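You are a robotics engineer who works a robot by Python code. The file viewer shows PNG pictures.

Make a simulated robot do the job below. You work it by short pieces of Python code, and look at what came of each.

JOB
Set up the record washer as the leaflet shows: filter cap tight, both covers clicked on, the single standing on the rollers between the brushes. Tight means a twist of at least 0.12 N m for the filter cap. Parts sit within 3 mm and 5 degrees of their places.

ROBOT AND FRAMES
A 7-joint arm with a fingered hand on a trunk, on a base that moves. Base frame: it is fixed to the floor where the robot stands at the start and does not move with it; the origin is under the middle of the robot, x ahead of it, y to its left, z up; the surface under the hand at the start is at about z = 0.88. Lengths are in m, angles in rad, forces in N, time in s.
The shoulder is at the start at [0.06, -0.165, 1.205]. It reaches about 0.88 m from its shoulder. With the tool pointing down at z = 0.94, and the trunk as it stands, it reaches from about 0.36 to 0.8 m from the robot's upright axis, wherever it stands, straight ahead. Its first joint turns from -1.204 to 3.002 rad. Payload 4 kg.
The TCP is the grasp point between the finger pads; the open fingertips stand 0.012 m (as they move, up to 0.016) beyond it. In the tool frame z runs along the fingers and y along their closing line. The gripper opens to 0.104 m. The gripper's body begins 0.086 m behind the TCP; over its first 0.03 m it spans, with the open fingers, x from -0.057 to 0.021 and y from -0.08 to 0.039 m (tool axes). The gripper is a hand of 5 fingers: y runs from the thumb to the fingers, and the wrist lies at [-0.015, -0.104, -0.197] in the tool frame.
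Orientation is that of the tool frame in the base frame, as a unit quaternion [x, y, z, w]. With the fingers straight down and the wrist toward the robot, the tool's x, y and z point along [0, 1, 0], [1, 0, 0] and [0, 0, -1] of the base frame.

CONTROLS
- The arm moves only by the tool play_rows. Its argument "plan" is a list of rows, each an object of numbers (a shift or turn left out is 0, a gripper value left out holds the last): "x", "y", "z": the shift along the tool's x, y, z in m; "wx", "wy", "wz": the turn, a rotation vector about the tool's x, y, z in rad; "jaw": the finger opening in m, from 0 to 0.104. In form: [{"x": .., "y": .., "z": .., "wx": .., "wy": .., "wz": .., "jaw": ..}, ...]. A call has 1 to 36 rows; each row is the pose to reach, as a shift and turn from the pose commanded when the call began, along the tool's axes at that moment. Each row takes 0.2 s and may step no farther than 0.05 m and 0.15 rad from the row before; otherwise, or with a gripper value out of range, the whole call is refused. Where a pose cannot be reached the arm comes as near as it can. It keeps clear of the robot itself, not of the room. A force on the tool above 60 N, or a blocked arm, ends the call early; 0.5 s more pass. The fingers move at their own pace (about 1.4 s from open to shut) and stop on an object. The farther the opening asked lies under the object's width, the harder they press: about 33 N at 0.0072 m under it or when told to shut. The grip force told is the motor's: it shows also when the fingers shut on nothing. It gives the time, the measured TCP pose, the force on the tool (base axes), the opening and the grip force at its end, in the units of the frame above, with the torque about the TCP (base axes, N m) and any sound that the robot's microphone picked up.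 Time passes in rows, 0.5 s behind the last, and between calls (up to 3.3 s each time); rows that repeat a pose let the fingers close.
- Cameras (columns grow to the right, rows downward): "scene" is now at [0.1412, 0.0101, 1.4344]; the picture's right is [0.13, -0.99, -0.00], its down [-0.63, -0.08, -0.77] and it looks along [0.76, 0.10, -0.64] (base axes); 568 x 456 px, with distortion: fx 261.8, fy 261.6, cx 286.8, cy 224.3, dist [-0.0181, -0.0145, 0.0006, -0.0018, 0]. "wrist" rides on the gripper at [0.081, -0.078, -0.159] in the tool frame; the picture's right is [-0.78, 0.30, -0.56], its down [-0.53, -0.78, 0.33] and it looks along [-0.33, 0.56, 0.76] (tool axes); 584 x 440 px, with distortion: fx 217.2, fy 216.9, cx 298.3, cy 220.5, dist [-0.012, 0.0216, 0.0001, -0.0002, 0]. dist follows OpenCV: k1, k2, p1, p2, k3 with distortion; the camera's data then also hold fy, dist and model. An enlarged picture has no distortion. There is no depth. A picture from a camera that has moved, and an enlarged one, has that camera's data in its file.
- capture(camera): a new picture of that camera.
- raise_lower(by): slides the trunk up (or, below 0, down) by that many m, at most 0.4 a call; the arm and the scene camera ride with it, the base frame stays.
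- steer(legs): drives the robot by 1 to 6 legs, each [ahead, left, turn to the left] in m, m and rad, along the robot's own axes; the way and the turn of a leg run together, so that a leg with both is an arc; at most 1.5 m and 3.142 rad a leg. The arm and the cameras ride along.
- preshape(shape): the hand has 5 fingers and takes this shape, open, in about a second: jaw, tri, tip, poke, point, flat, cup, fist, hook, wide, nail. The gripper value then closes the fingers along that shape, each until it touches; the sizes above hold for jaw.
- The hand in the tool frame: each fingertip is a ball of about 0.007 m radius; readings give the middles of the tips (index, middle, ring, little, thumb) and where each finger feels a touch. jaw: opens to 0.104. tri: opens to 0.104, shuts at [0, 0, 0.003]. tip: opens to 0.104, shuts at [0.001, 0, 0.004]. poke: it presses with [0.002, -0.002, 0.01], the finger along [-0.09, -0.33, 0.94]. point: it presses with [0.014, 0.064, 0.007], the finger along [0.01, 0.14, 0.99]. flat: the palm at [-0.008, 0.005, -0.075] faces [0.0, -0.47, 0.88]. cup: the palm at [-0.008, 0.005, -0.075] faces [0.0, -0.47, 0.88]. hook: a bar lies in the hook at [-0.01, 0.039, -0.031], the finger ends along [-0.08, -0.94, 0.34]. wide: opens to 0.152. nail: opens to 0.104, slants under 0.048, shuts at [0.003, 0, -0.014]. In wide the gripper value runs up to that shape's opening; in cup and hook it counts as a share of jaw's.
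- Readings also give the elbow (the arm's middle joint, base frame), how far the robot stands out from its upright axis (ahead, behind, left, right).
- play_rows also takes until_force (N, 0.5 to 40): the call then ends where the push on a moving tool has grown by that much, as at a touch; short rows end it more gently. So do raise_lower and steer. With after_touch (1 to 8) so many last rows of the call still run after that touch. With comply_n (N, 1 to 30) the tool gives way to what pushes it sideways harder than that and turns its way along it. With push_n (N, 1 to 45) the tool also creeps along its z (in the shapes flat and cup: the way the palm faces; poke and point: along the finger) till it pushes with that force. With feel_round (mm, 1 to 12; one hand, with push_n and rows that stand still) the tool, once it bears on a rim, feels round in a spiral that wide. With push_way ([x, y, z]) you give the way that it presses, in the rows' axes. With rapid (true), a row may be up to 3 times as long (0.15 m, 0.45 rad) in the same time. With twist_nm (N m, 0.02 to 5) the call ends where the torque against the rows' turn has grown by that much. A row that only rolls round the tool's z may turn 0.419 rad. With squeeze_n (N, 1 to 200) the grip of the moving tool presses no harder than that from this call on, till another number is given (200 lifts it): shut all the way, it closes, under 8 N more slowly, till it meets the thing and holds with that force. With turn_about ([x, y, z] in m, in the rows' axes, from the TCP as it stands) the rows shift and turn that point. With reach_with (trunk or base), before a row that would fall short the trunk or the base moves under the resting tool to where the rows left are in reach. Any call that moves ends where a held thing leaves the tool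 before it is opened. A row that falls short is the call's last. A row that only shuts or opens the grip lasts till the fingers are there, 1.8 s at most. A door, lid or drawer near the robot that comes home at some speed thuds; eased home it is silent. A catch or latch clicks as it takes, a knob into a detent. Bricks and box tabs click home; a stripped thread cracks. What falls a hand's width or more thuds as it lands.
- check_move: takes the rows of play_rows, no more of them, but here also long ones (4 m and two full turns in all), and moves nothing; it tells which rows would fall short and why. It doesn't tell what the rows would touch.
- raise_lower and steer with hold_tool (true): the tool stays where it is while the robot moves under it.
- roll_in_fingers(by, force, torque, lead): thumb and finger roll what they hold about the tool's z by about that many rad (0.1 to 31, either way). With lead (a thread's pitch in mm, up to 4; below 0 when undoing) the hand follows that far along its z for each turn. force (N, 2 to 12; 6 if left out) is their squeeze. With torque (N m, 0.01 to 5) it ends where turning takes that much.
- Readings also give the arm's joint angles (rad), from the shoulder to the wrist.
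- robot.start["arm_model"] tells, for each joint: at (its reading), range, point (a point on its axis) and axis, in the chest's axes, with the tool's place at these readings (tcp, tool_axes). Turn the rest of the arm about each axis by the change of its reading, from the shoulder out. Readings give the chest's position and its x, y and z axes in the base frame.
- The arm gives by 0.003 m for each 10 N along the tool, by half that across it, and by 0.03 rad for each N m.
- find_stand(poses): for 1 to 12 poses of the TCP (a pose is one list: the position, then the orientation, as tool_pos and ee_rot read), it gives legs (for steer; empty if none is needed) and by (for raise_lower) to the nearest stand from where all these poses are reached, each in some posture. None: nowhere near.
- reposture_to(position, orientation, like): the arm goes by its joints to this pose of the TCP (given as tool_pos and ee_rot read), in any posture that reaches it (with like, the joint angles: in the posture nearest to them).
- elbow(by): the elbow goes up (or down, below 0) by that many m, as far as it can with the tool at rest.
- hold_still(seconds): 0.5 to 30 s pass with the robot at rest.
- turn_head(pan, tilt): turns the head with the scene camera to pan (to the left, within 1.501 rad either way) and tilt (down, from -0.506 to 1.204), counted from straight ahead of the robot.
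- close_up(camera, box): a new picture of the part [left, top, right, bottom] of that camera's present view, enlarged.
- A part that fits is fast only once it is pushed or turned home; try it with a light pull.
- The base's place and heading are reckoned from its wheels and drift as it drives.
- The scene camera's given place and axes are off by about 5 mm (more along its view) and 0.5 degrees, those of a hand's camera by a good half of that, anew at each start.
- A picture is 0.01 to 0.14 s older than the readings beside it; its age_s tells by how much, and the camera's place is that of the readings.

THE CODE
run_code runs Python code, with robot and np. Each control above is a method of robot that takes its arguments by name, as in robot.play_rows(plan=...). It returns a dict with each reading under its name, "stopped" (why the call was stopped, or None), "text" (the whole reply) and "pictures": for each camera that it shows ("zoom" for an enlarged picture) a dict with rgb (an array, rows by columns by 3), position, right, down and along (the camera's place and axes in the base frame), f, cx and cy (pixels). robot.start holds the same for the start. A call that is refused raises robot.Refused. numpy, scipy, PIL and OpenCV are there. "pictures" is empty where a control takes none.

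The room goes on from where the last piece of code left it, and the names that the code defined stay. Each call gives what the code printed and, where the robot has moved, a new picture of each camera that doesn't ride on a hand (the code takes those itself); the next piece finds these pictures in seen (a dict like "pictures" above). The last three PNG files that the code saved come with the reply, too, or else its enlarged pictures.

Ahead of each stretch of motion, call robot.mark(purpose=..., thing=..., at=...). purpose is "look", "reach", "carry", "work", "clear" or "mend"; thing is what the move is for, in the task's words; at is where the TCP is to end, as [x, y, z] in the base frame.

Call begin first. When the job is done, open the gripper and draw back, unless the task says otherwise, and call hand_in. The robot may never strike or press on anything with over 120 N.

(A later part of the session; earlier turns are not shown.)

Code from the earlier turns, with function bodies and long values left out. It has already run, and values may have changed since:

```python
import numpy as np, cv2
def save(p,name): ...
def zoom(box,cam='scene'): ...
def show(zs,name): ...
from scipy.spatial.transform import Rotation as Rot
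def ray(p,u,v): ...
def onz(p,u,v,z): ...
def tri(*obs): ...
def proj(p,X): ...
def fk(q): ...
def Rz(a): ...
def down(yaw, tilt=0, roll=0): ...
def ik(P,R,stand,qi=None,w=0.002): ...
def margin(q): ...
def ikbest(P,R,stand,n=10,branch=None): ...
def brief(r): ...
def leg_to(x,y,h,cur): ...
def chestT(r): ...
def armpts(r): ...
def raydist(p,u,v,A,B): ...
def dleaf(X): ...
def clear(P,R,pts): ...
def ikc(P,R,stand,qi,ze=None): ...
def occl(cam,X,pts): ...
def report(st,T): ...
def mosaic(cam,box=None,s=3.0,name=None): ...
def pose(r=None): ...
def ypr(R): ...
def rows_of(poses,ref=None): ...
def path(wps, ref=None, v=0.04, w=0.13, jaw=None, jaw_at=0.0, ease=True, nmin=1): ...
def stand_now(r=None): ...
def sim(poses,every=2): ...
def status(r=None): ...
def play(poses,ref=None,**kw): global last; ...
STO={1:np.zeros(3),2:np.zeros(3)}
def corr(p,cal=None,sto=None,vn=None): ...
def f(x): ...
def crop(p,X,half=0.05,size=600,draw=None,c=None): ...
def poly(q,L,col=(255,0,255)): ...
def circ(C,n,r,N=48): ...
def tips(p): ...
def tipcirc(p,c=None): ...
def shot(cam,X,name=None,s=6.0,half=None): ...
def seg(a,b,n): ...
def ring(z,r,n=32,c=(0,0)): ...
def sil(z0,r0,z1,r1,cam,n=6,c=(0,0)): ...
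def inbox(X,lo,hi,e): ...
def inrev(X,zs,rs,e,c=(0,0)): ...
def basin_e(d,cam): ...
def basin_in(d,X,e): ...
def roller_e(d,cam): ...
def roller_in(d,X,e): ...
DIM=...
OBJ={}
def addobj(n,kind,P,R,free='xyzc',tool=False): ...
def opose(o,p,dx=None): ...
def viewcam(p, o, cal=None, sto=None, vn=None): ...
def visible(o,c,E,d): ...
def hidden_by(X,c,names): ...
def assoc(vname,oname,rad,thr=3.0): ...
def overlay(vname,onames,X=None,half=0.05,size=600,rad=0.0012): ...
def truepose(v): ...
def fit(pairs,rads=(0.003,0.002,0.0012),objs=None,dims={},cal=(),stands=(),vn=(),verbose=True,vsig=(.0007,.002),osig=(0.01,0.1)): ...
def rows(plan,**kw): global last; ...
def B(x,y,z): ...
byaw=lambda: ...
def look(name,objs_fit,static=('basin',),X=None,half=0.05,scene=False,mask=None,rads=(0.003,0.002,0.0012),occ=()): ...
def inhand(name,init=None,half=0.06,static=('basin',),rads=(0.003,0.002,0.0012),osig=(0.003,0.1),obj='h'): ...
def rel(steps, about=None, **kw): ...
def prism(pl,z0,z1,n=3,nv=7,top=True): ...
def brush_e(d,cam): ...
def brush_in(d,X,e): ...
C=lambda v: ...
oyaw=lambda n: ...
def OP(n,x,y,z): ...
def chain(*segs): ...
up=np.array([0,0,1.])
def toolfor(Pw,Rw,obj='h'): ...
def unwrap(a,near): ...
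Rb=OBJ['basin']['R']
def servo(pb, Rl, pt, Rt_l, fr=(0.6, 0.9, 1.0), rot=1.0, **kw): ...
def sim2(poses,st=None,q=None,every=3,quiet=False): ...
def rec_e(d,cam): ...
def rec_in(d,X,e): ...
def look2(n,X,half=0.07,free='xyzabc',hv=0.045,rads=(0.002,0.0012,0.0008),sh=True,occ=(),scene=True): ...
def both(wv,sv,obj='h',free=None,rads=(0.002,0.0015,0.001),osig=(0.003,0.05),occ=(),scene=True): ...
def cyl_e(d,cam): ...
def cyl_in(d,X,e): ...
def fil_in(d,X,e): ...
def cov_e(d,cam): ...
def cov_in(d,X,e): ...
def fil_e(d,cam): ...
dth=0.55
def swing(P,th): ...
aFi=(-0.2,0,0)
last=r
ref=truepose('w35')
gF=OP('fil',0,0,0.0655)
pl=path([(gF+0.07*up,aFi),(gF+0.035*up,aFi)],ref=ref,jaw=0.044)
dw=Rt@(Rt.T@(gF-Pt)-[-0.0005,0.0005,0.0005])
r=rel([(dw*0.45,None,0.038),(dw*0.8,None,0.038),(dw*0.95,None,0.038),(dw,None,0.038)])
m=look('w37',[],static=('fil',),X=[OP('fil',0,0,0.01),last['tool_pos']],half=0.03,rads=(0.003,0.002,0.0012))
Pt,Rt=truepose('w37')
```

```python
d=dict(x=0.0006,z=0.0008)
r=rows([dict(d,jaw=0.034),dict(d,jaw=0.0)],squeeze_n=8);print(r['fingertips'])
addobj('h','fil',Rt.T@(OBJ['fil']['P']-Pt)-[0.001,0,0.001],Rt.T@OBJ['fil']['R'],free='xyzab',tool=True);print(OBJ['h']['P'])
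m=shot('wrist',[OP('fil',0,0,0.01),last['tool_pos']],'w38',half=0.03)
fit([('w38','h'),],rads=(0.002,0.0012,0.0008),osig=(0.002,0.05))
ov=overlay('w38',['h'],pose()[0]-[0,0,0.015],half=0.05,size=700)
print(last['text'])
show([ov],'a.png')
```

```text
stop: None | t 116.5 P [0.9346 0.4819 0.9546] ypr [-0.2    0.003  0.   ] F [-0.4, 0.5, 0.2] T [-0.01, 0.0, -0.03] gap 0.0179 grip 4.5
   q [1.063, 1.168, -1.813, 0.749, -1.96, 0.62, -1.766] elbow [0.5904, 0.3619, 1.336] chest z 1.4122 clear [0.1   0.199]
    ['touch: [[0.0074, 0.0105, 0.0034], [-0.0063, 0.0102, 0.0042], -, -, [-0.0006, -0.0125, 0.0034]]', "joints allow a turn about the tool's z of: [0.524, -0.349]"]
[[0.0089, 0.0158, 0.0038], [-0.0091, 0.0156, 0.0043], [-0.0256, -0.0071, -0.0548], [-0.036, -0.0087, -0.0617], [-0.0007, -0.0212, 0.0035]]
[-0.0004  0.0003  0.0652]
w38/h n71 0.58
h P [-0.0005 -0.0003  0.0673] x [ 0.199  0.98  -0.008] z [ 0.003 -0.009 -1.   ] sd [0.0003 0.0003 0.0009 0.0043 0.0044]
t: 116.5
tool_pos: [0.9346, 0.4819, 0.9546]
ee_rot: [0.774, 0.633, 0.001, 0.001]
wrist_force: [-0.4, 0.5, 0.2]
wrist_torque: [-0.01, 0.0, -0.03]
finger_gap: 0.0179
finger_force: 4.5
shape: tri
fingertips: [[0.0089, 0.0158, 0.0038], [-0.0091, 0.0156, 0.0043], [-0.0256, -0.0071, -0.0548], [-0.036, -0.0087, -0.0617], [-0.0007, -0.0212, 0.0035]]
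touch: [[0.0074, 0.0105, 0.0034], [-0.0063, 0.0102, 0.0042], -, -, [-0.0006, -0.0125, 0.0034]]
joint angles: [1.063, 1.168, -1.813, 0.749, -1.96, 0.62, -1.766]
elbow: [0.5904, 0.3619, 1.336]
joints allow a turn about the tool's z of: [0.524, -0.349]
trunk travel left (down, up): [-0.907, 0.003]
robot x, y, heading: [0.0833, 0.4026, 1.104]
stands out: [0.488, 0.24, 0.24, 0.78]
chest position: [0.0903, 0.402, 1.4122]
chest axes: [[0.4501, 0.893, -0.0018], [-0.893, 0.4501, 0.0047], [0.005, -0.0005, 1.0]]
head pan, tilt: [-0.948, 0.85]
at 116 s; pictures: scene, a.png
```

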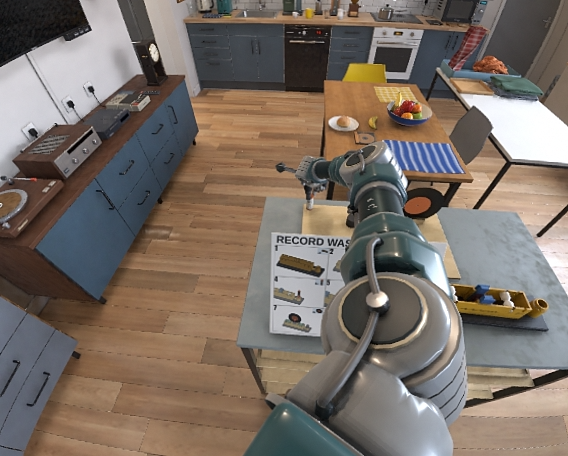

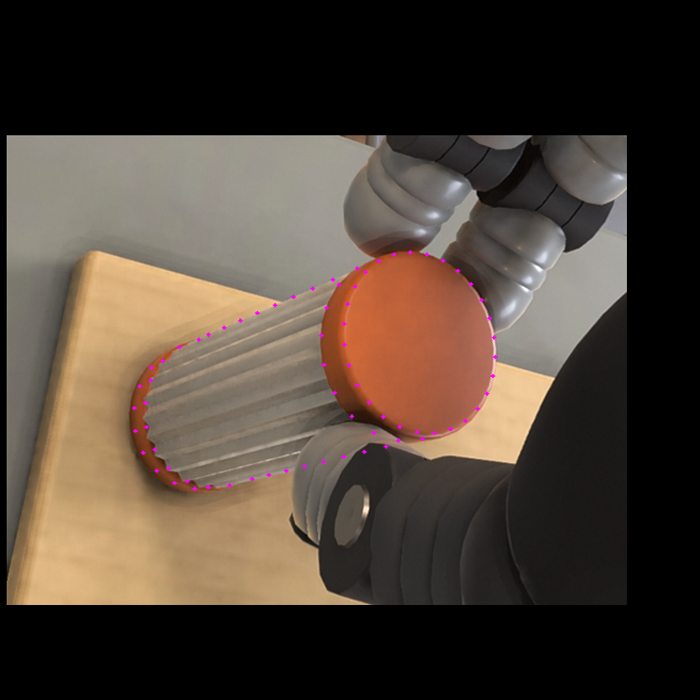

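```python
robot.mark(purpose='carry',thing='filter',at=B(0,-0.18,0.007).round(4).tolist())
ref=pose();P0=ref[0]
pl=[(ref[0],ref[1],None)]+path([(P0+[-0.003,-0.002,0.04],aFi),([0.843,0.411,1.09],(-0.35,0,0))],ref=ref,v=0.04)
r=play(pl,ref)
r=robot.steer(legs=[leg_to(0.09,0.30,0.6,last['robot x, y, heading'])]);last=r;status(r);brief(r)
stand_id=4;STO[4]=STO[3].copy()
m=shot('wrist',[B(0,0.1,0),B(0,-0.2,0),last['tool_pos']],'w39',half=0.04,s=4);m['occ']=['h','b1','b2','r1','r2']
fit([('w39','h'),],rads=(0.002,0.0012,0.0008),osig=(0.002,0.05))
save(m,'a.png')
```

```text
stop: None | t 119.3 P [0.8413 0.4109 1.0907] ypr [-0.353 -0.001 -0.002] F [-0.3, -0.2, -0.6] T [-0.03, -0.02, -0.02] gap 0.0166 grip 7.7
   q [1.281, 1.709, -1.691, 1.58, -2.25, 1.098, -1.51] elbow [0.5489, 0.2053, 1.418] chest z 1.4111 clear [0.163 0.161]
    ['touch: [[0.0075, 0.0114, 0.0035], [-0.0071, 0.01, 0.0043], -, -, [0.0001, -0.0118, 0.0029]]', "joints allow a turn about the tool's z of: [1.92, -0.873]"]
stop: None | t 121.6 P [ 0.7601 -0.0543  1.0902] ypr [-0.851 -0.001 -0.002] F [-0.8, -0.2, -1.2] T [0.01, -0.02, 0.02] gap 0.0169 grip 7.6
   q [1.281, 1.71, -1.691, 1.581, -2.25, 1.098, -1.508] elbow [0.401, -0.0977, 1.4185] chest z 1.4112 clear [0.164 0.156]
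    ['touch: [[0.0075, 0.0115, 0.0046], [-0.007, 0.0098, 0.0043], -, -, [0.0003, -0.0129, 0.0029]]']
stop: None | t 121.6 pos [0.7601, -0.0543, 1.0902] rot [0.936, 0.352, -0.001, 0.0] F [-0.8, -0.2, -1.2] T [0.01, -0.02, 0.02] gap 0.0169 grip 7.6
   q [1.281, 1.71, -1.691, 1.581, -2.25, 1.098, -1.508] elbow [0.401, -0.0977, 1.4185] base [0.0897, 0.2987, 0.606] chest [0.0936, 0.296, 1.4112]
w39/h n67 0.69
h P [-0.0011 -0.0016  0.0675] x [0.199 0.98  0.023] z [ 0.022  0.019 -1.   ] sd [0.0004 0.0004 0.001  0.0051 0.0047]
at 122 s; pictures: scene, a.png
```

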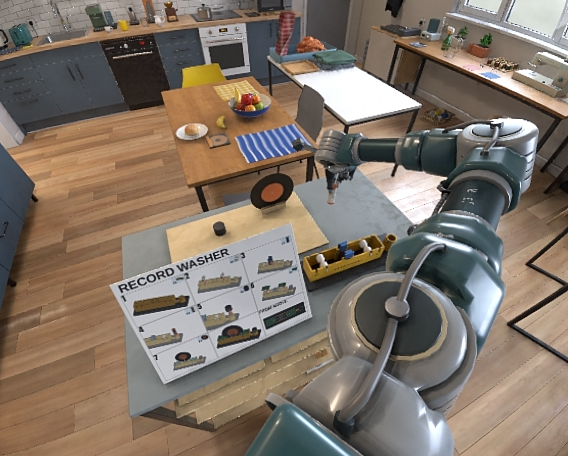

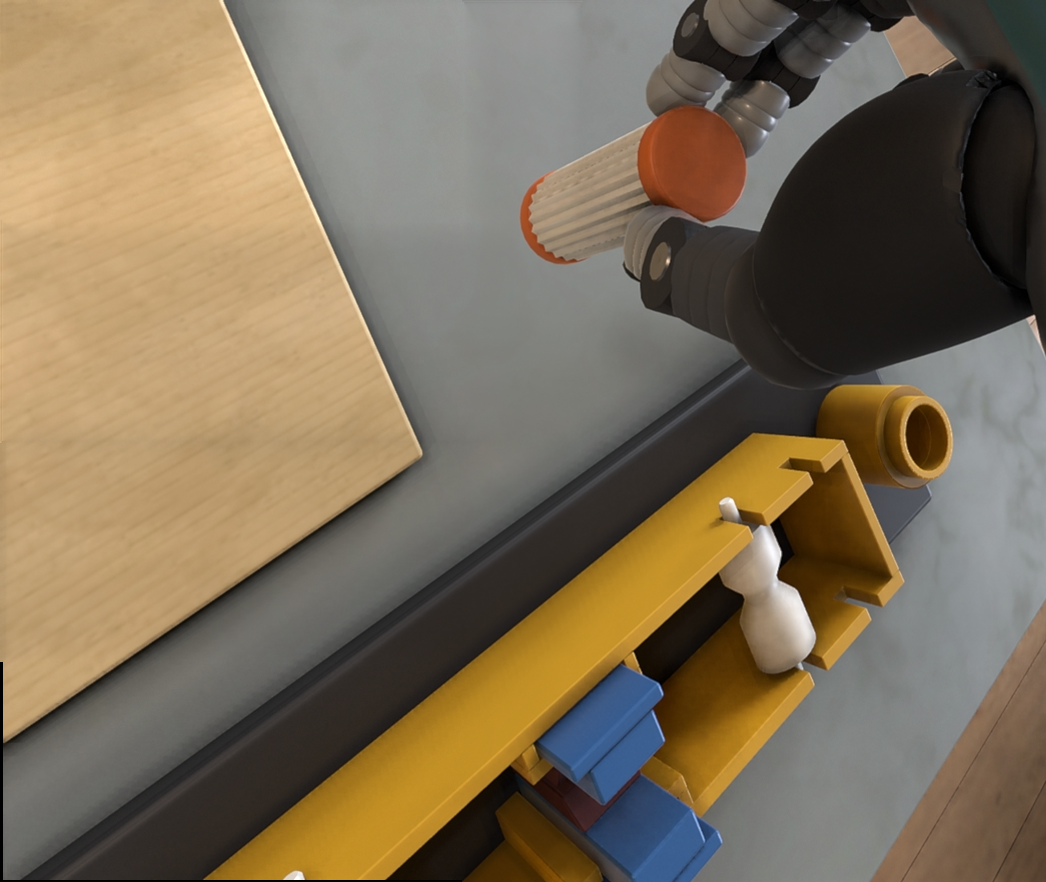

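```python
m=shot('scene',[B(0,0.1,0),B(0,-0.2,0)],'s39',half=0.04);m['occ']=['b1','b2','r1','r2']
m=shot('scene',[OBJ['rec']['P'],OBJ['cap']['P']],'s39r',half=0.09)
fit([('w39','basin'),('s39','basin'),('s39r','rec'),('s39r','cap')],objs=[],stands=[4],vn=['w39','s39'],rads=(0.008,0.004,0.002,0.0012))
def upright_pose(Pw,yaw):
    # tool pose that holds the held axis vertical with its origin at Pw
    h=OBJ['h'];R=down(yaw);z=R@h['R'][:,2];ax=np.cross(z,up);R=Rot.from_rotvec(ax/np.linalg.norm(ax)*np.arcsin(np.linalg.norm(ax))).as_matrix()@R
    return np.array(Pw)-R@h['P'],R
HZ=DIM['basin']['hz'];HY=DIM['basin']['hy']
Ph,Rh=upright_pose(B(0,HY,HZ+0.012),-1.45);aH=tuple(ypr(Rh))
ref=truepose('w39')
pl=path([(Ph+[0.02,0.0,0.025],aH),(Ph,aH)],ref=ref)
q=sim2(pl+path([(Ph-0.06*up,aH)],ref=pl[-1][:2]),quiet=True)
r=play(pl,ref)
pb,Rl=look2(40,B(0,HY,0.0),half=0.06,free='xyzab',occ=['r1'])
```

```text
w39/basin n251 0.30; s39/basin n333 0.21; s39r/rec n100 0.17; s39r/cap n54 0.41
stand 4 [ 0.0004 -0.0012 -0.0058]
vn w39 [ 0.0002 -0.0003  0.0008 -0.0013  0.0003 -0.0005]
vn s39 [-0.0002  0.0002  0.0003  0.0004 -0.0002  0.0008]
   worst e,margin,clear [0.    0.355 0.173 0.165] end q [ 1.21  1.78 -2.21  1.46 -2.24  0.85 -0.83] elbow [ 0.38 -0.11  1.42]
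stop: None | t 124.5 P [ 0.6013 -0.2162  1.0269] ypr [-1.443  0.019  0.021] F [0.6, -0.4, -0.7] T [0.02, 0.03, 0.0] gap 0.017 grip 8.2
   q [1.201, 1.941, -1.995, 1.597, -2.246, 1.0, -0.986] elbow [0.335, -0.128, 1.4444] chest z 1.4142 clear [0.231 0.224]
    ['touch: [[0.0074, 0.0107, 0.0035], [-0.0069, 0.0102, 0.0043], -, -, [0.0003, -0.0119, 0.0033]]', "joints allow a turn about the tool's z of: [1.92, -2.793]"]
w40/tmp n67 0.68; w40/basin n74 0.45; s40/tmp n65 0.60; s40/basin n187 0.27
tmp P [ 0.6004 -0.2196  0.9607] x [ 0.317 -0.948  0.004] z [-0.001  0.003  1.   ] sd [0.0002 0.0002 0.0003 0.004  0.0036]
vn w40 [ 0.0004  0.0004 -0.0004 -0.0001  0.0003  0.    ]
vn s40 [-0.0001 -0.0001 -0.0002  0.0003 -0.      0.0011]
IN BASIN [ 0.0011 -0.1793  0.004 ] x [ 0.3015 -0.9535  0.0036] z [-0.001   0.0035  1.    ] | in tool [-0.     -0.0014  0.0659]
at 125 s; pictures: scene, a.png
```

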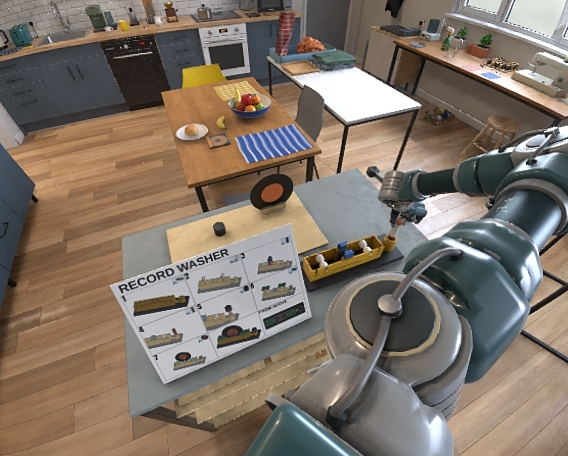

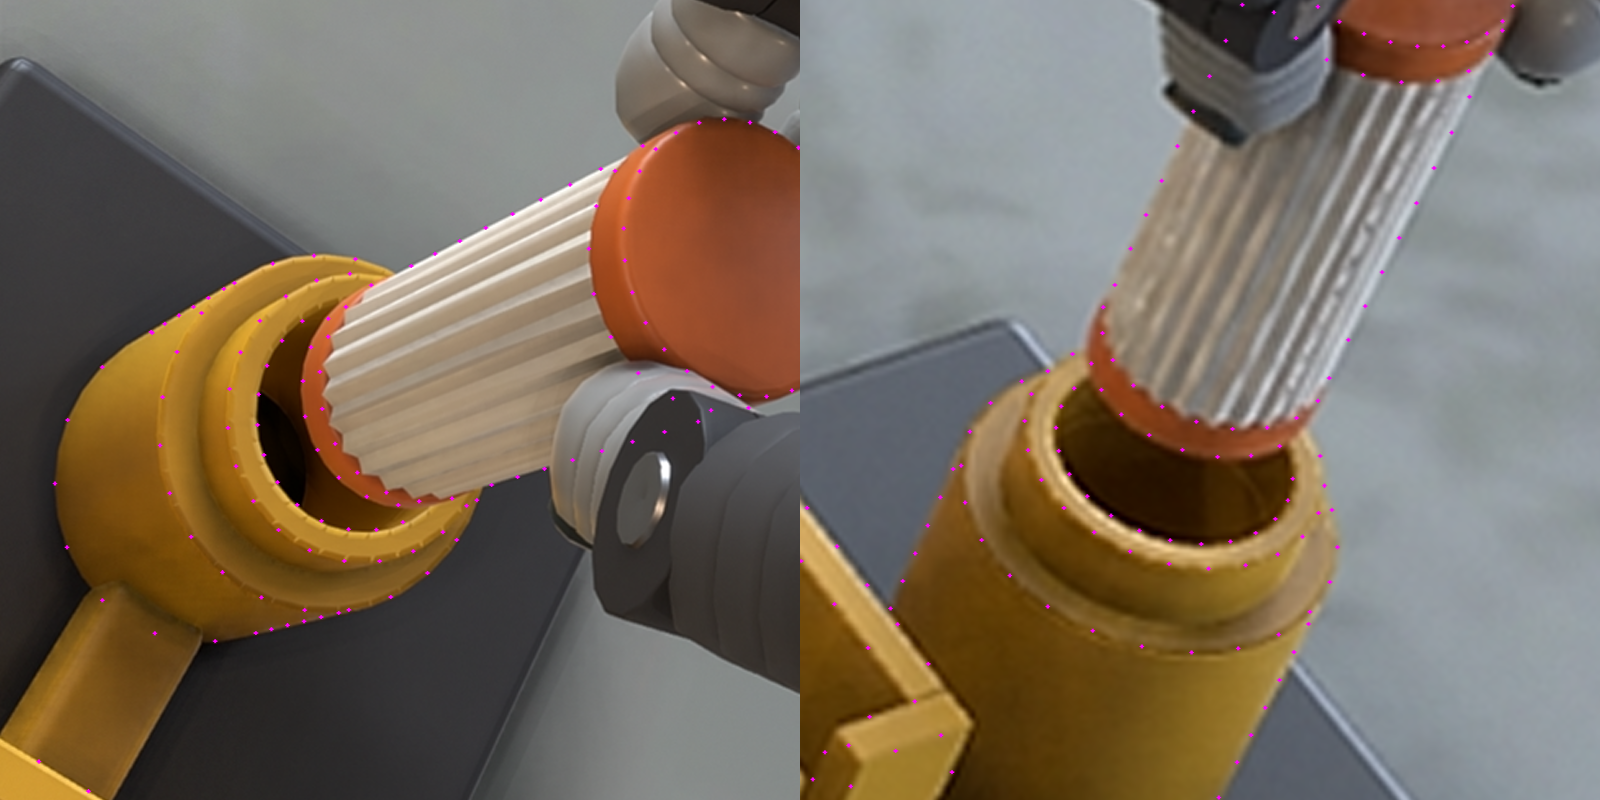

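```python
r=servo(pb,Rl,[0.0003,HY+0.0001,HZ+0.003],Rl)
pb,Rl=look2(41,B(0,HY,0.0),half=0.05,free='xyzab',occ=['r1'])
```

```text
d [-0.0008 -0.0004 -0.0107] w [0. 0. 0.]
stop: None | t 125.5 P [ 0.6013 -0.2156  1.0152] ypr [-1.443  0.019  0.021] F [-0.5, -0.1, 0.5] T [0.0, 0.01, 0.01] gap 0.017 grip 8.4
   q [1.194, 1.916, -2.03, 1.58, -2.251, 0.972, -0.953] elbow [0.342, -0.1207, 1.4435] chest z 1.4142 clear [0.229 0.22 ]
    ['touch: [[0.0065, 0.0111, 0.0038], [-0.0072, 0.0109, 0.0038], -, -, [-0.0002, -0.012, 0.0031]]', "joints allow a turn about the tool's z of: [1.92, -2.793]"]
w41/tmp n67 0.51; w41/basin n50 0.52; s41/tmp n60 0.75; s41/basin n184 0.31
tmp P [ 0.6005 -0.218   0.9491] x [ 0.318 -0.948 -0.018] z [-0.022 -0.027  0.999] sd [0.0002 0.0002 0.0004 0.0041 0.0038]
vn w41 [ 0.0002  0.001  -0.0011  0.0005  0.0001  0.    ]
vn s41 [-0.     -0.0001 -0.0002  0.0002 -0.0001  0.0011]
IN BASIN [ 0.0013 -0.1777 -0.0076] x [ 0.3026 -0.9529 -0.0184] z [-0.0229 -0.0266  0.9994] | in tool [ 0.0004 -0.0018  0.0651]
at 126 s; pictures: scene, a.png
```

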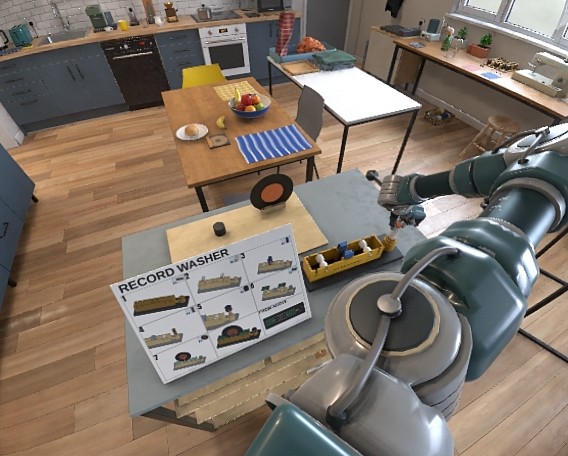

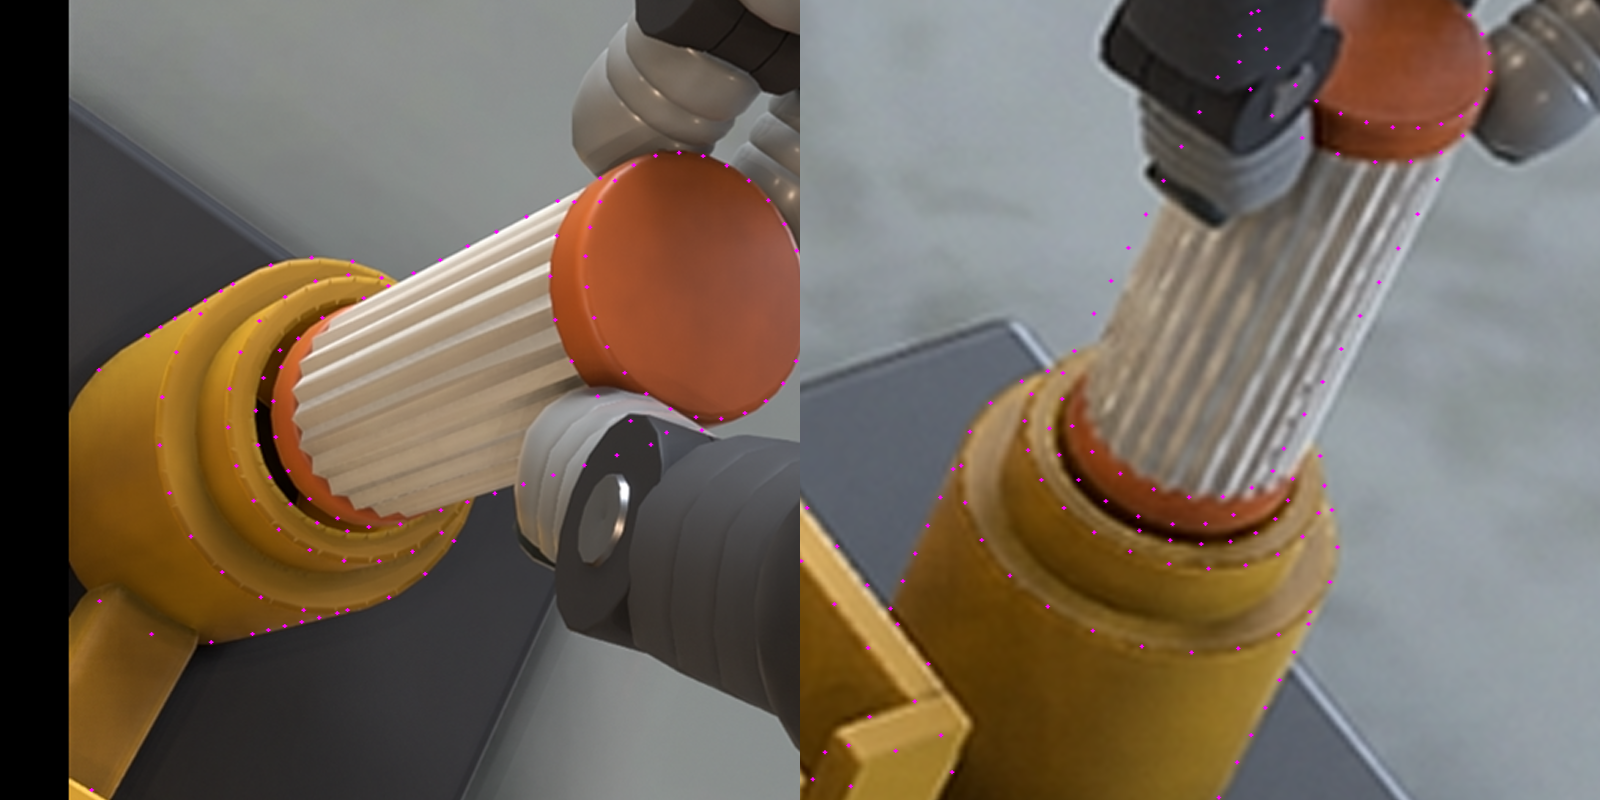

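```python
Pt,Rt=truepose('w41')
OBJ['h']['P']=np.array([0.0,-0.0014,0.0659]);OBJ['h']['R']=Rt.T@Rb@Rl0 if False else Rt.T@Rot.from_rotvec([-0.003,0,0]).as_matrix()
pb,Rl=both('w41','s41',free='xyzab',rads=(0.0012,0.0008,0.0006),osig=(0.001,0.005),occ=['r1'])
show([overlay('w41',['basin','tmp'],B(0,HY,0),0.04,800),overlay('s41',['basin','tmp'],B(0,HY,0),0.04,800)],'a.png')
```

```text
w41/tmp n50 0.76; w41/basin n50 0.50; s41/tmp n63 1.41; s41/basin n181 0.30
tmp P [ 0.6001 -0.2185  0.9484] x [ 1.     0.    -0.001] z [ 0.001 -0.001  1.   ] sd [0.0002 0.0002 0.0003 0.0033 0.0032]
vn w41 [ 0.0002  0.0009 -0.0007  0.0012 -0.0001  0.    ]
vn s41 [ 0.0002 -0.0001 -0.0003  0.0001  0.0001  0.0011]
IN BASIN [ 0.0008 -0.1782 -0.0083] x [ 0.9999 -0.0163 -0.0015] z [ 0.0015 -0.0008  1.    ] | in tool [-0.0002 -0.0013  0.0661]
at 126 s; pictures: a.png
```

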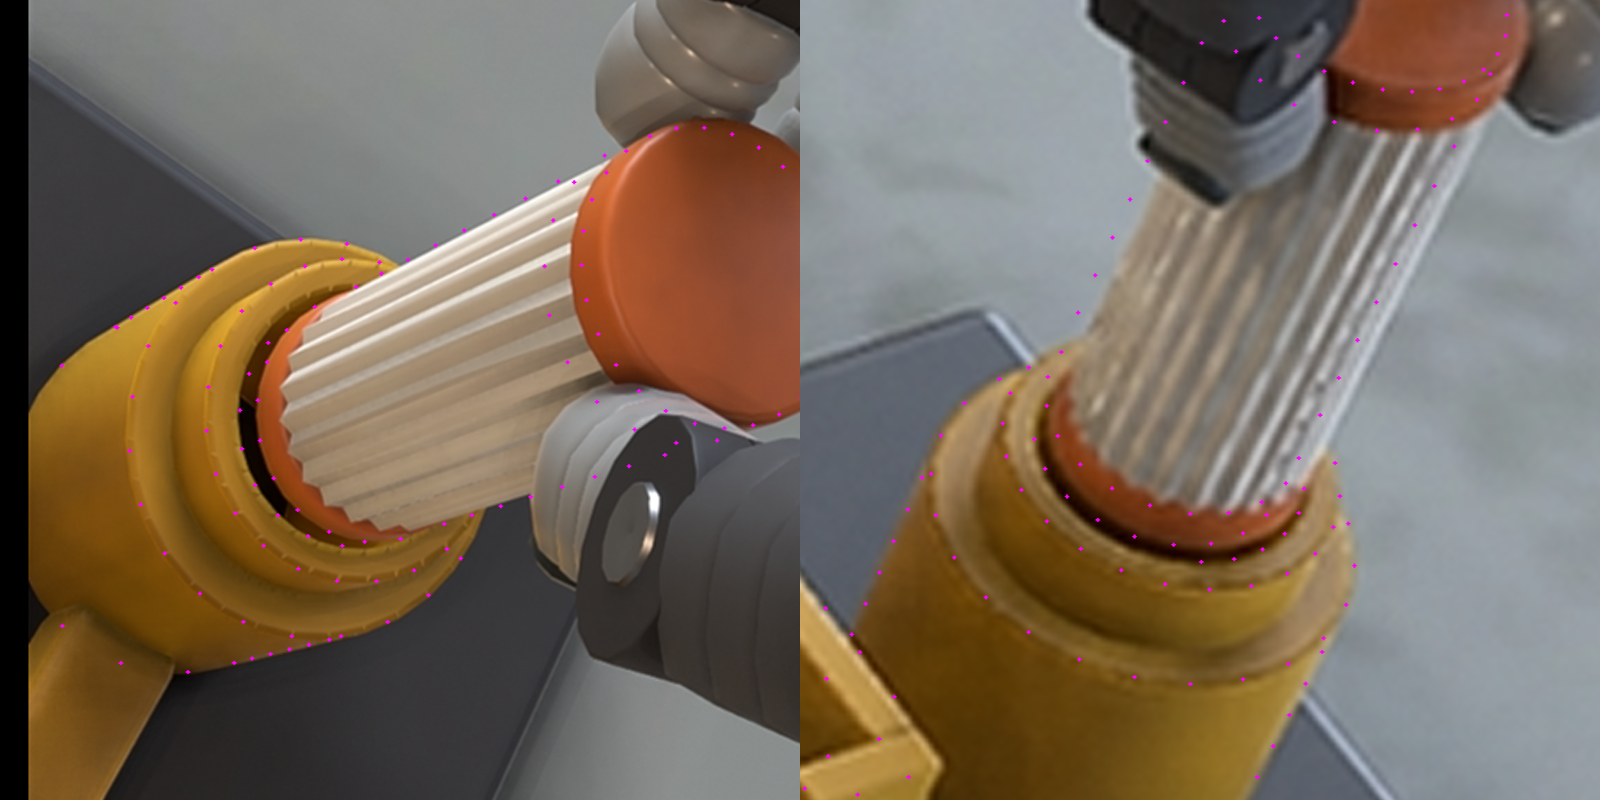

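```python
m=shot('wrist',[B(0.03,-0.03,0),B(0.03,HY,-0.06),B(-0.03,-0.1,0),last['tool_pos']],'w41',half=0.035);m['occ']=['h','r1','b1','b2']
fit([('w41','basin')],objs=[],vn=['w41'],rads=(0.002,0.0012),vsig=(.001,.002))
Pt,Rt=truepose('w41')
OBJ['h']['P']=Rt.T@(B(0.0,HY,HZ+0.002)-Pt);OBJ['h']['R']=Rt.T
pb,Rl=both('w41','s41',free='xyzab',rads=(0.0015,0.001,0.0007),osig=(0.002,0.02),occ=['r1','b1','b2'])
show([overlay('w41',['basin','tmp'],B(0,HY,0),0.04,800),overlay('s41',['basin','tmp'],B(0,HY,0),0.04,800)],'a.png')
```

```text
w41/basin n140 0.40
vn w41 [ 0.0003  0.0011 -0.0006 -0.0003  0.0004 -0.0008]
w41/tmp n67 0.54; w41/basin n156 0.39; s41/tmp n66 0.49; s41/basin n181 0.26
tmp P [ 0.599  -0.2201  0.949 ] x [1.    0.    0.001] z [-0.001  0.001  1.   ] sd [0.0002 0.0002 0.0003 0.0038 0.0034]
vn w41 [ 0.0003  0.0011 -0.0005 -0.0009  0.0012 -0.0008]
vn s41 [-0.0001 -0.0001 -0.0002  0.0002 -0.0002  0.0011]
IN BASIN [-0.0003 -0.1798 -0.0077] x [ 0.9999 -0.0163  0.0011] z [-0.0011  0.0012  1.    ] | in tool [-0.0015  0.0002  0.0657]
at 126 s; pictures: a.png
```

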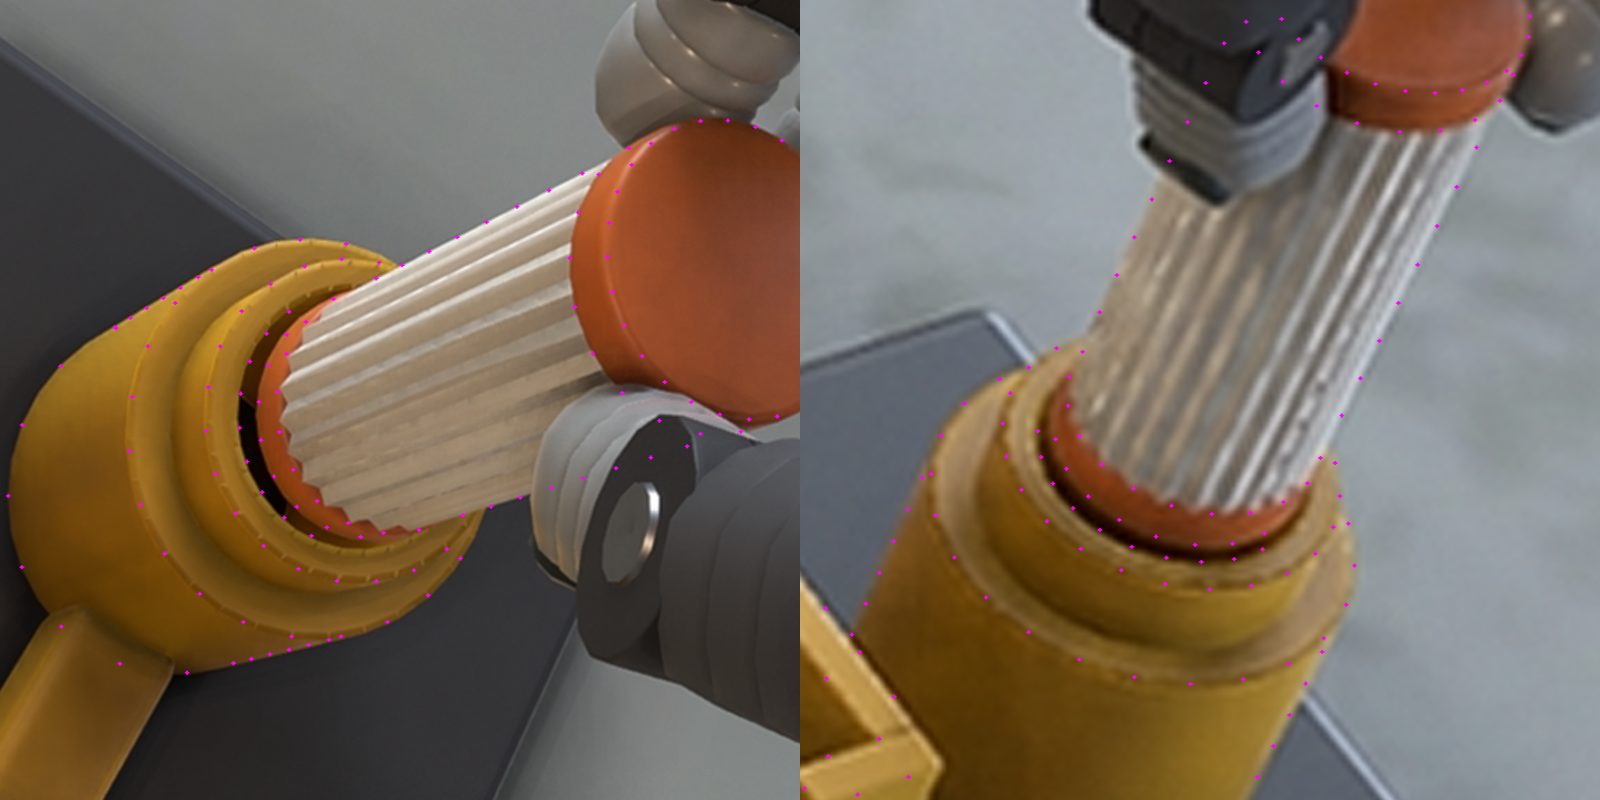

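```python
r=rel([([0.0002,0,z],) for z in (-0.003,-0.007,-0.015,-0.03,-0.043,-0.05,-0.055)],until_force=3)
m=shot('wrist',[B(0,HY,0),last['tool_pos']],'w42',half=0.05);m2=shot('scene',[B(0,HY,0)],'s42',half=0.08)
show([crop(m,B(0,HY,0.0),0.045,800),crop(m2,B(0,HY,0.0),0.045,800)],'a.png')
```

```text
stop: stopped in row 7: the force on the tool changed by as much as was asked; the commanded pose now lies on the row's line, as far along as the tool got | t 128.6 P [ 0.6023 -0.2165  0.9615] ypr [-1.443  0.019  0.021] F [-0.1, -0.4, 0.5] T [-0.02, -0.03, -0.01] gap 0.0176 grip 7.7
   q [1.187, 1.777, -2.192, 1.466, -2.255, 0.846, -0.815] elbow [0.3815, -0.1077, 1.4213] chest z 1.4116 clear [0.222 0.212]
    ['touch: [[0.007, 0.0104, 0.0042], [-0.0071, 0.01, 0.0042], -, -, [0.0008, -0.0123, 0.0029]]', "joints allow a turn about the tool's z of: [1.571, -1.571]", "stopped in row 7: the force on the tool changed by as much as was asked; the commanded pose now lies on the row's line, as far along as the tool got"]
at 129 s; pictures: scene, a.png
```

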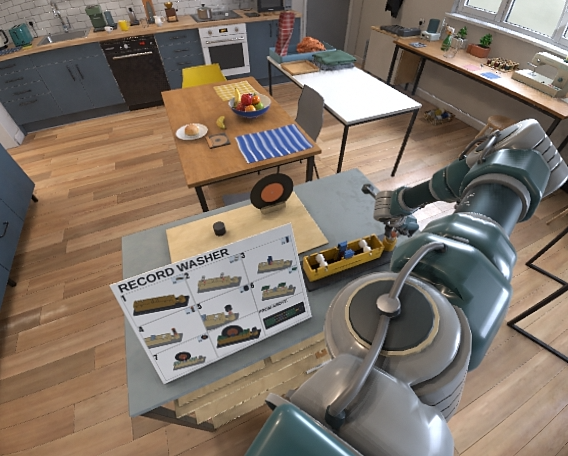

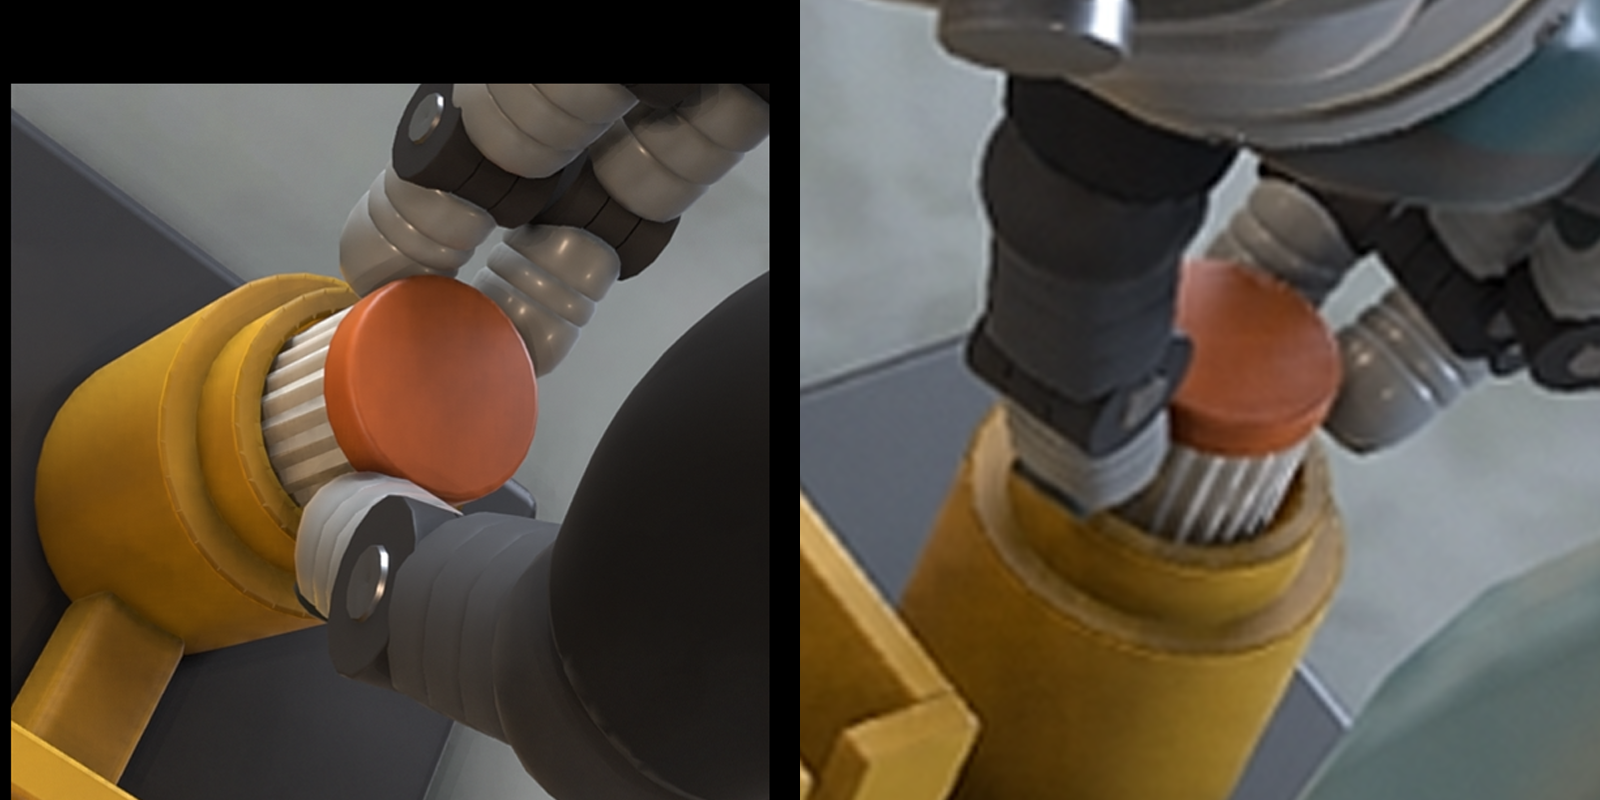

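```python
robot.mark(purpose='clear',thing='filter',at=(pose()[0]+0.045*up).round(4).tolist())
r=rel([([0,0,0],None,0.04),([0,0,0.001],None,0.04),([0,0,0.015],None,0.045),([0,0,0.045],None,0.055)])
OBJ['fil_old']=dict(OBJ['fil']);addobj('fil','fil',B(0,HY,-0.0597),np.eye(3),free='xyz')
m=shot('wrist',[B(0.03,-0.05,0),B(0.03,HY,-0.06),B(-0.03,-0.1,0),last['tool_pos']],'w43',half=0.035);m['occ']=['fil','r1','b1','b2','basin']
fit([('w43','basin')],objs=[],vn=['w43'],rads=(0.003,0.002,0.0012),vsig=(.001,.002))
m2=shot('scene',[B(0,HY,0)],'s43',half=0.08);m2['occ']=['fil','r1','basin']
fit([('s43','basin')],objs=[],vn=['s43'],rads=(0.003,0.002,0.0012),vsig=(.001,.003))
fit([('w43','fil'),('s43','fil')],rads=(0.002,0.001));print(Rb.T@(OBJ['fil']['P']-OBJ['basin']['P']))
show([overlay('w43',['basin','fil'],B(0,HY,0),0.04,700),overlay('s43',['basin','fil'],B(0,HY,0),0.04,700)],'a.png')
st=stand_now();Pc=B(0,HY,0.008)
for dz in(0,-0.1):
    for y1 in(0.3,-6.0):
        print('dz',dz,'to',y1);q=np.array(last['joint angles'])
        for i,y in enumerate(np.arange(-1.45,y1,0.1*np.sign(y1+1.45))):
            q,e,pts=ik(Pc,down(y),(st[0],st[1],st[2],st[3]+dz),q,w=0.0005)
            if i%4==0: print('  %.2f e%.4f'%(y,e),q.round(2),'m%.2f'%margin(q))
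```

```text
stop: None | t 131.1 P [ 0.6009 -0.2169  1.0082] ypr [-1.443  0.019  0.021] F [-0.4, -1.0, -0.5] T [0.01, 0.0, -0.02] gap 0.0548 grip 0.0
   q [1.175, 1.901, -2.035, 1.567, -2.25, 0.955, -0.935] elbow [0.344, -0.1211, 1.4394] chest z 1.4117 clear [0.23 0.22]
    ["joints allow a turn about the tool's z of: [1.92, -2.793]"]
w43/basin n155 0.45
vn w43 [ 0.0004  0.0002 -0.0007 -0.0004 -0.      0.0009]
s43/basin n181 0.27
vn s43 [-0.0001 -0.0001 -0.0001  0.0002  0.0001  0.0008]
w43/fil n40 0.59; s43/fil n41 0.20
fil P [ 0.5997 -0.22    0.8972] x [1. 0. 0.] z [0. 0. 1.] sd [0.0001 0.0002 0.0003]
[ 0.0004 -0.1797 -0.0595]
dz 0 to 0.3
  -1.45 e0.0000 [ 1.15  1.77 -2.17  1.45 -2.19  0.83 -0.87] m0.40
  -1.05 e0.0000 [ 1.12  1.84 -2.21  1.5  -2.49  0.59 -0.95] m0.36
  -0.65 e0.0000 [ 1.27  1.92 -2.34  1.47 -2.81  0.32 -1.07] m0.05
  -0.25 e0.0000 [ 1.44  2.   -2.44  1.36 -2.81 -0.   -1.52] m0.05
  0.15 e0.0023 [ 1.45  1.94 -2.52  1.19 -2.81 -0.38 -1.78] m0.05
dz 0 to -6.0
  -1.45 e0.0000 [ 1.15  1.77 -2.17  1.45 -2.19  0.83 -0.87] m0.40
  -1.85 e0.0000 [ 1.18  1.68 -2.16  1.31 -1.89  1.02 -0.76] m0.40
  -2.25 e0.0000 [ 1.18  1.57 -2.18  1.1  -1.55  1.16 -0.67] m0.38
  -2.65 e0.0000 [ 1.08  1.44 -2.2   0.82 -1.16  1.29 -0.61] m0.37
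  -3.05 e0.0000 [ 0.78  1.26 -2.12  0.36 -0.71  1.52 -0.59] m0.33
  -3.45 e0.0145 [ 0.57  1.19 -2.04  0.12 -0.4   1.68 -0.39] m0.09
  -3.85 e0.0248 [ 0.46  1.23 -1.93  0.12 -0.18  1.7  -0.08] m0.09
  -4.25 e0.0265 [ 0.29  1.25 -1.78  0.12  0.05  1.68  0.22] m0.09
  -4.65 e0.0195 [ 0.09  1.26 -1.57  0.12  0.23  1.62  0.52] m0.09
  -5.05 e0.0046 [-0.07  1.24 -1.39  0.12  0.39  1.53  0.81] m0.09
  -5.45 e0.0000 [-0.3   1.49 -1.36  0.67  0.79  1.16  0.86] m0.64
  -5.85 e0.0000 [-0.35  1.62 -1.4   1.    1.17  0.9   0.86] m0.81
dz -0.1 to 0.3
  -1.45 e0.0000 [ 1.17  2.01 -1.87  1.63 -2.16  1.07 -1.11] m0.56
  -1.05 e0.0000 [ 1.13  2.09 -1.9   1.69 -2.29  0.77 -1.36] m0.47
  -0.65 e0.0000 [ 1.05  2.13 -1.94  1.66 -2.32  0.4  -1.64] m0.43
  -0.25 e0.0000 [ 0.81  2.09 -1.93  1.55 -2.35 -0.06 -1.79] m0.47
  0.15 e0.0000 [ 0.72  2.02 -1.96  1.37 -2.52 -0.46 -1.87] m0.34
dz -0.1 to -6.0
  -1.45 e0.0000 [ 1.17  2.01 -1.87  1.63 -2.16  1.07 -1.11] m0.56
  -1.85 e0.0000 [ 1.2   1.9  -1.85  1.5  -1.99  1.31 -0.9 ] m0.66
  -2.25 e0.0000 [ 1.24  1.8  -1.85  1.31 -1.79  1.48 -0.71] m0.53
  -2.65 e0.0000 [ 1.26  1.7  -1.89  1.07 -1.55  1.6  -0.53] m0.41
  -3.05 e0.0000 [ 1.22  1.59 -1.95  0.78 -1.26  1.68 -0.38] m0.32
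  -3.45 e0.0000 [ 1.04  1.45 -2.01  0.44 -0.84  1.78 -0.27] m0.23
  -3.85 e0.0053 [ 0.68  1.35 -1.89  0.12 -0.44  1.91 -0.07] m0.09
  -4.25 e0.0072 [ 0.47  1.38 -1.81  0.12 -0.09  1.89  0.26] m0.09
  -4.65 e0.0000 [ 0.19  1.42 -1.65  0.18  0.23  1.79  0.57] m0.15
  -5.05 e0.0000 [ 0.13  1.65 -1.72  0.66  0.53  1.44  0.74] m0.57
  -5.45 e0.0000 [ 0.14  1.78 -1.77  0.96  0.75  1.16  0.87] m0.78
  -5.85 e0.0000 [ 0.16  1.89 -1.78  1.22  0.96  0.86  0.96] m0.67
at 131 s; pictures: scene, a.png
```

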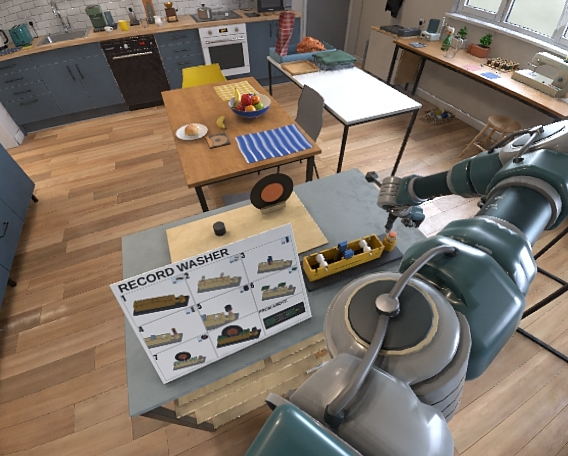

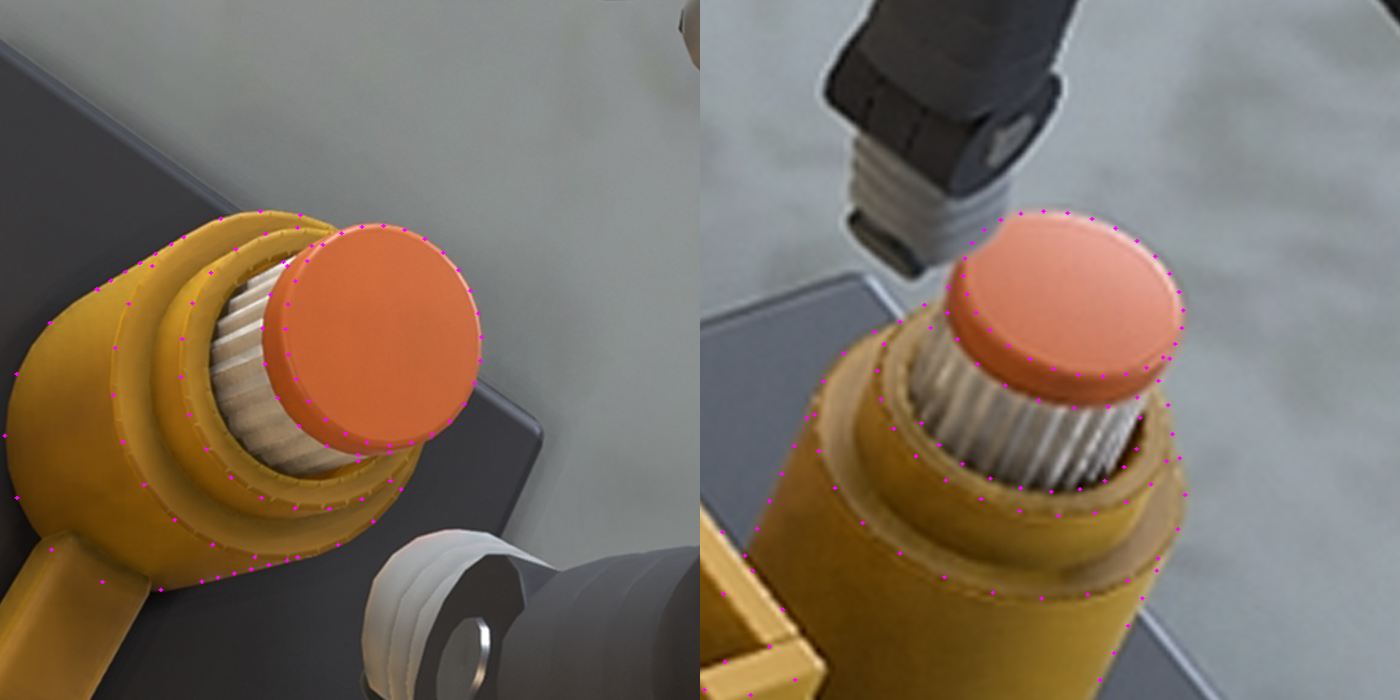

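```python
gC=OP('cap',0,0,0.0265);aC=(-0.3,0,0)
ref=truepose('w43')
pl=path([([0.68,-0.15,1.04],(-1.25,0,0)),([0.79,0.08,1.04],(-0.8,0,0)),([0.85,0.29,1.0],aC),(gC+0.04*up,aC)],ref=ref,jaw=0.062)
print(len(pl));sim2(pl+path([(gC,aC)],ref=pl[-1][:2]),every=2)
```

```text
18
0 [ 0.614 -0.21   1.015] e0.0000 [ 1.18  1.88 -2.01  1.56 -2.23  0.97 -0.98] [ 0.35 -0.13  1.44] m0.55 [0.222 0.215]
2 [ 0.67  -0.162  1.039] e0.0000 [ 1.22  1.81 -1.89  1.55 -2.21  1.06 -1.14] [ 0.37 -0.12  1.43] m0.65 [0.189 0.181]
4 [ 0.715 -0.097  1.04 ] e0.0000 [ 1.24  1.7  -1.84  1.55 -2.25  1.11 -1.19] [ 0.41 -0.1   1.42] m0.62 [0.143 0.135]
6 [ 0.749 -0.026  1.04 ] e0.0000 [ 1.27  1.58 -1.81  1.56 -2.28  1.15 -1.21] [ 0.44 -0.08  1.4 ] m0.58 [0.105 0.097]
8 [0.778 0.048 1.04 ] e0.0000 [ 1.29  1.44 -1.79  1.54 -2.3   1.18 -1.25] [ 0.47 -0.05  1.39] m0.56 [0.091 0.083]
10 [0.803 0.123 1.038] e0.0000 [ 1.31  1.31 -1.78  1.5  -2.32  1.17 -1.32] [ 0.5  -0.02  1.38] m0.54 [0.095 0.092]
12 [0.821 0.199 1.028] e0.0000 [ 1.31  1.17 -1.79  1.44 -2.34  1.09 -1.42] [0.53 0.02 1.37] m0.52 [0.095 0.096]
14 [0.842 0.272 1.008] e0.0000 [ 1.29  0.99 -1.79  1.28 -2.34  1.   -1.52] [0.55 0.08 1.35] m0.53 [0.092 0.105]
16 [0.868 0.312 0.967] e0.0000 [ 1.22  0.79 -1.78  0.99 -2.29  0.9  -1.58] [0.56 0.14 1.32] m0.57 [0.071 0.123]
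18 [0.873 0.317 0.943] e0.0000 [ 1.17  0.72 -1.78  0.86 -2.27  0.84 -1.6 ] [0.56 0.16 1.31] m0.59 [0.054 0.128]
20 [0.873 0.317 0.916] e0.0000 [ 1.12  0.66 -1.78  0.75 -2.26  0.78 -1.61] [0.55 0.18 1.29] m0.60 [0.034 0.131]
   worst e,margin,clear [0.    0.516 0.034 0.083] end q [ 1.12  0.66 -1.78  0.75 -2.26  0.78 -1.61] elbow [0.55 0.18 1.29]
at 131 s; pictures: none, as the robot has not moved
```

```python
robot.mark(purpose='reach',thing='filter cap',at=gC.round(4).tolist())
r=play(pl,ref)
m=look('w44',[],static=('cap',),X=[OP('cap',0,0,0.02),last['tool_pos']],half=0.04,rads=(0.005,0.003,0.0012))
Pt,Rt=truepose('w44');print(Pt,ypr(Rt),'grip pt in tool',Rt.T@(gC-Pt),r['fingertips'])
show([overlay('w44',['cap'],OP('cap',0,0,0.04),half=0.06,size=700)],'a.png')
```

```text
stop: None | t 135.8 P [0.8734 0.323  0.9568] ypr [-0.301 -0.002  0.001] F [1.4, -0.5, -0.6] T [0.01, -0.01, -0.03] gap 0.0621 grip 0.0
   q [1.199, 0.763, -1.758, 0.939, -2.297, 0.883, -1.593] elbow [0.557, 0.1553, 1.3129] chest z 1.4126 clear [0.065 0.128]
    ["joints allow a turn about the tool's z of: [0.698, -0.698]"]
w44/cap n53 0.75
vn w44 [-0.0001  0.0013 -0.0003  0.0001  0.0003 -0.    ]
[0.8738 0.3186 0.9565] [-0.3068 -0.0019  0.0012] grip pt in tool [-0.0016  0.0001  0.0406] [[0.0079, 0.0381, 0.0047], [-0.0093, 0.0378, 0.0037], [-0.0245, -0.0068, -0.0549], [-0.0352, -0.0079, -0.0615], [0.0, -0.0392, 0.0032]]
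at 136 s; pictures: scene, a.png
```

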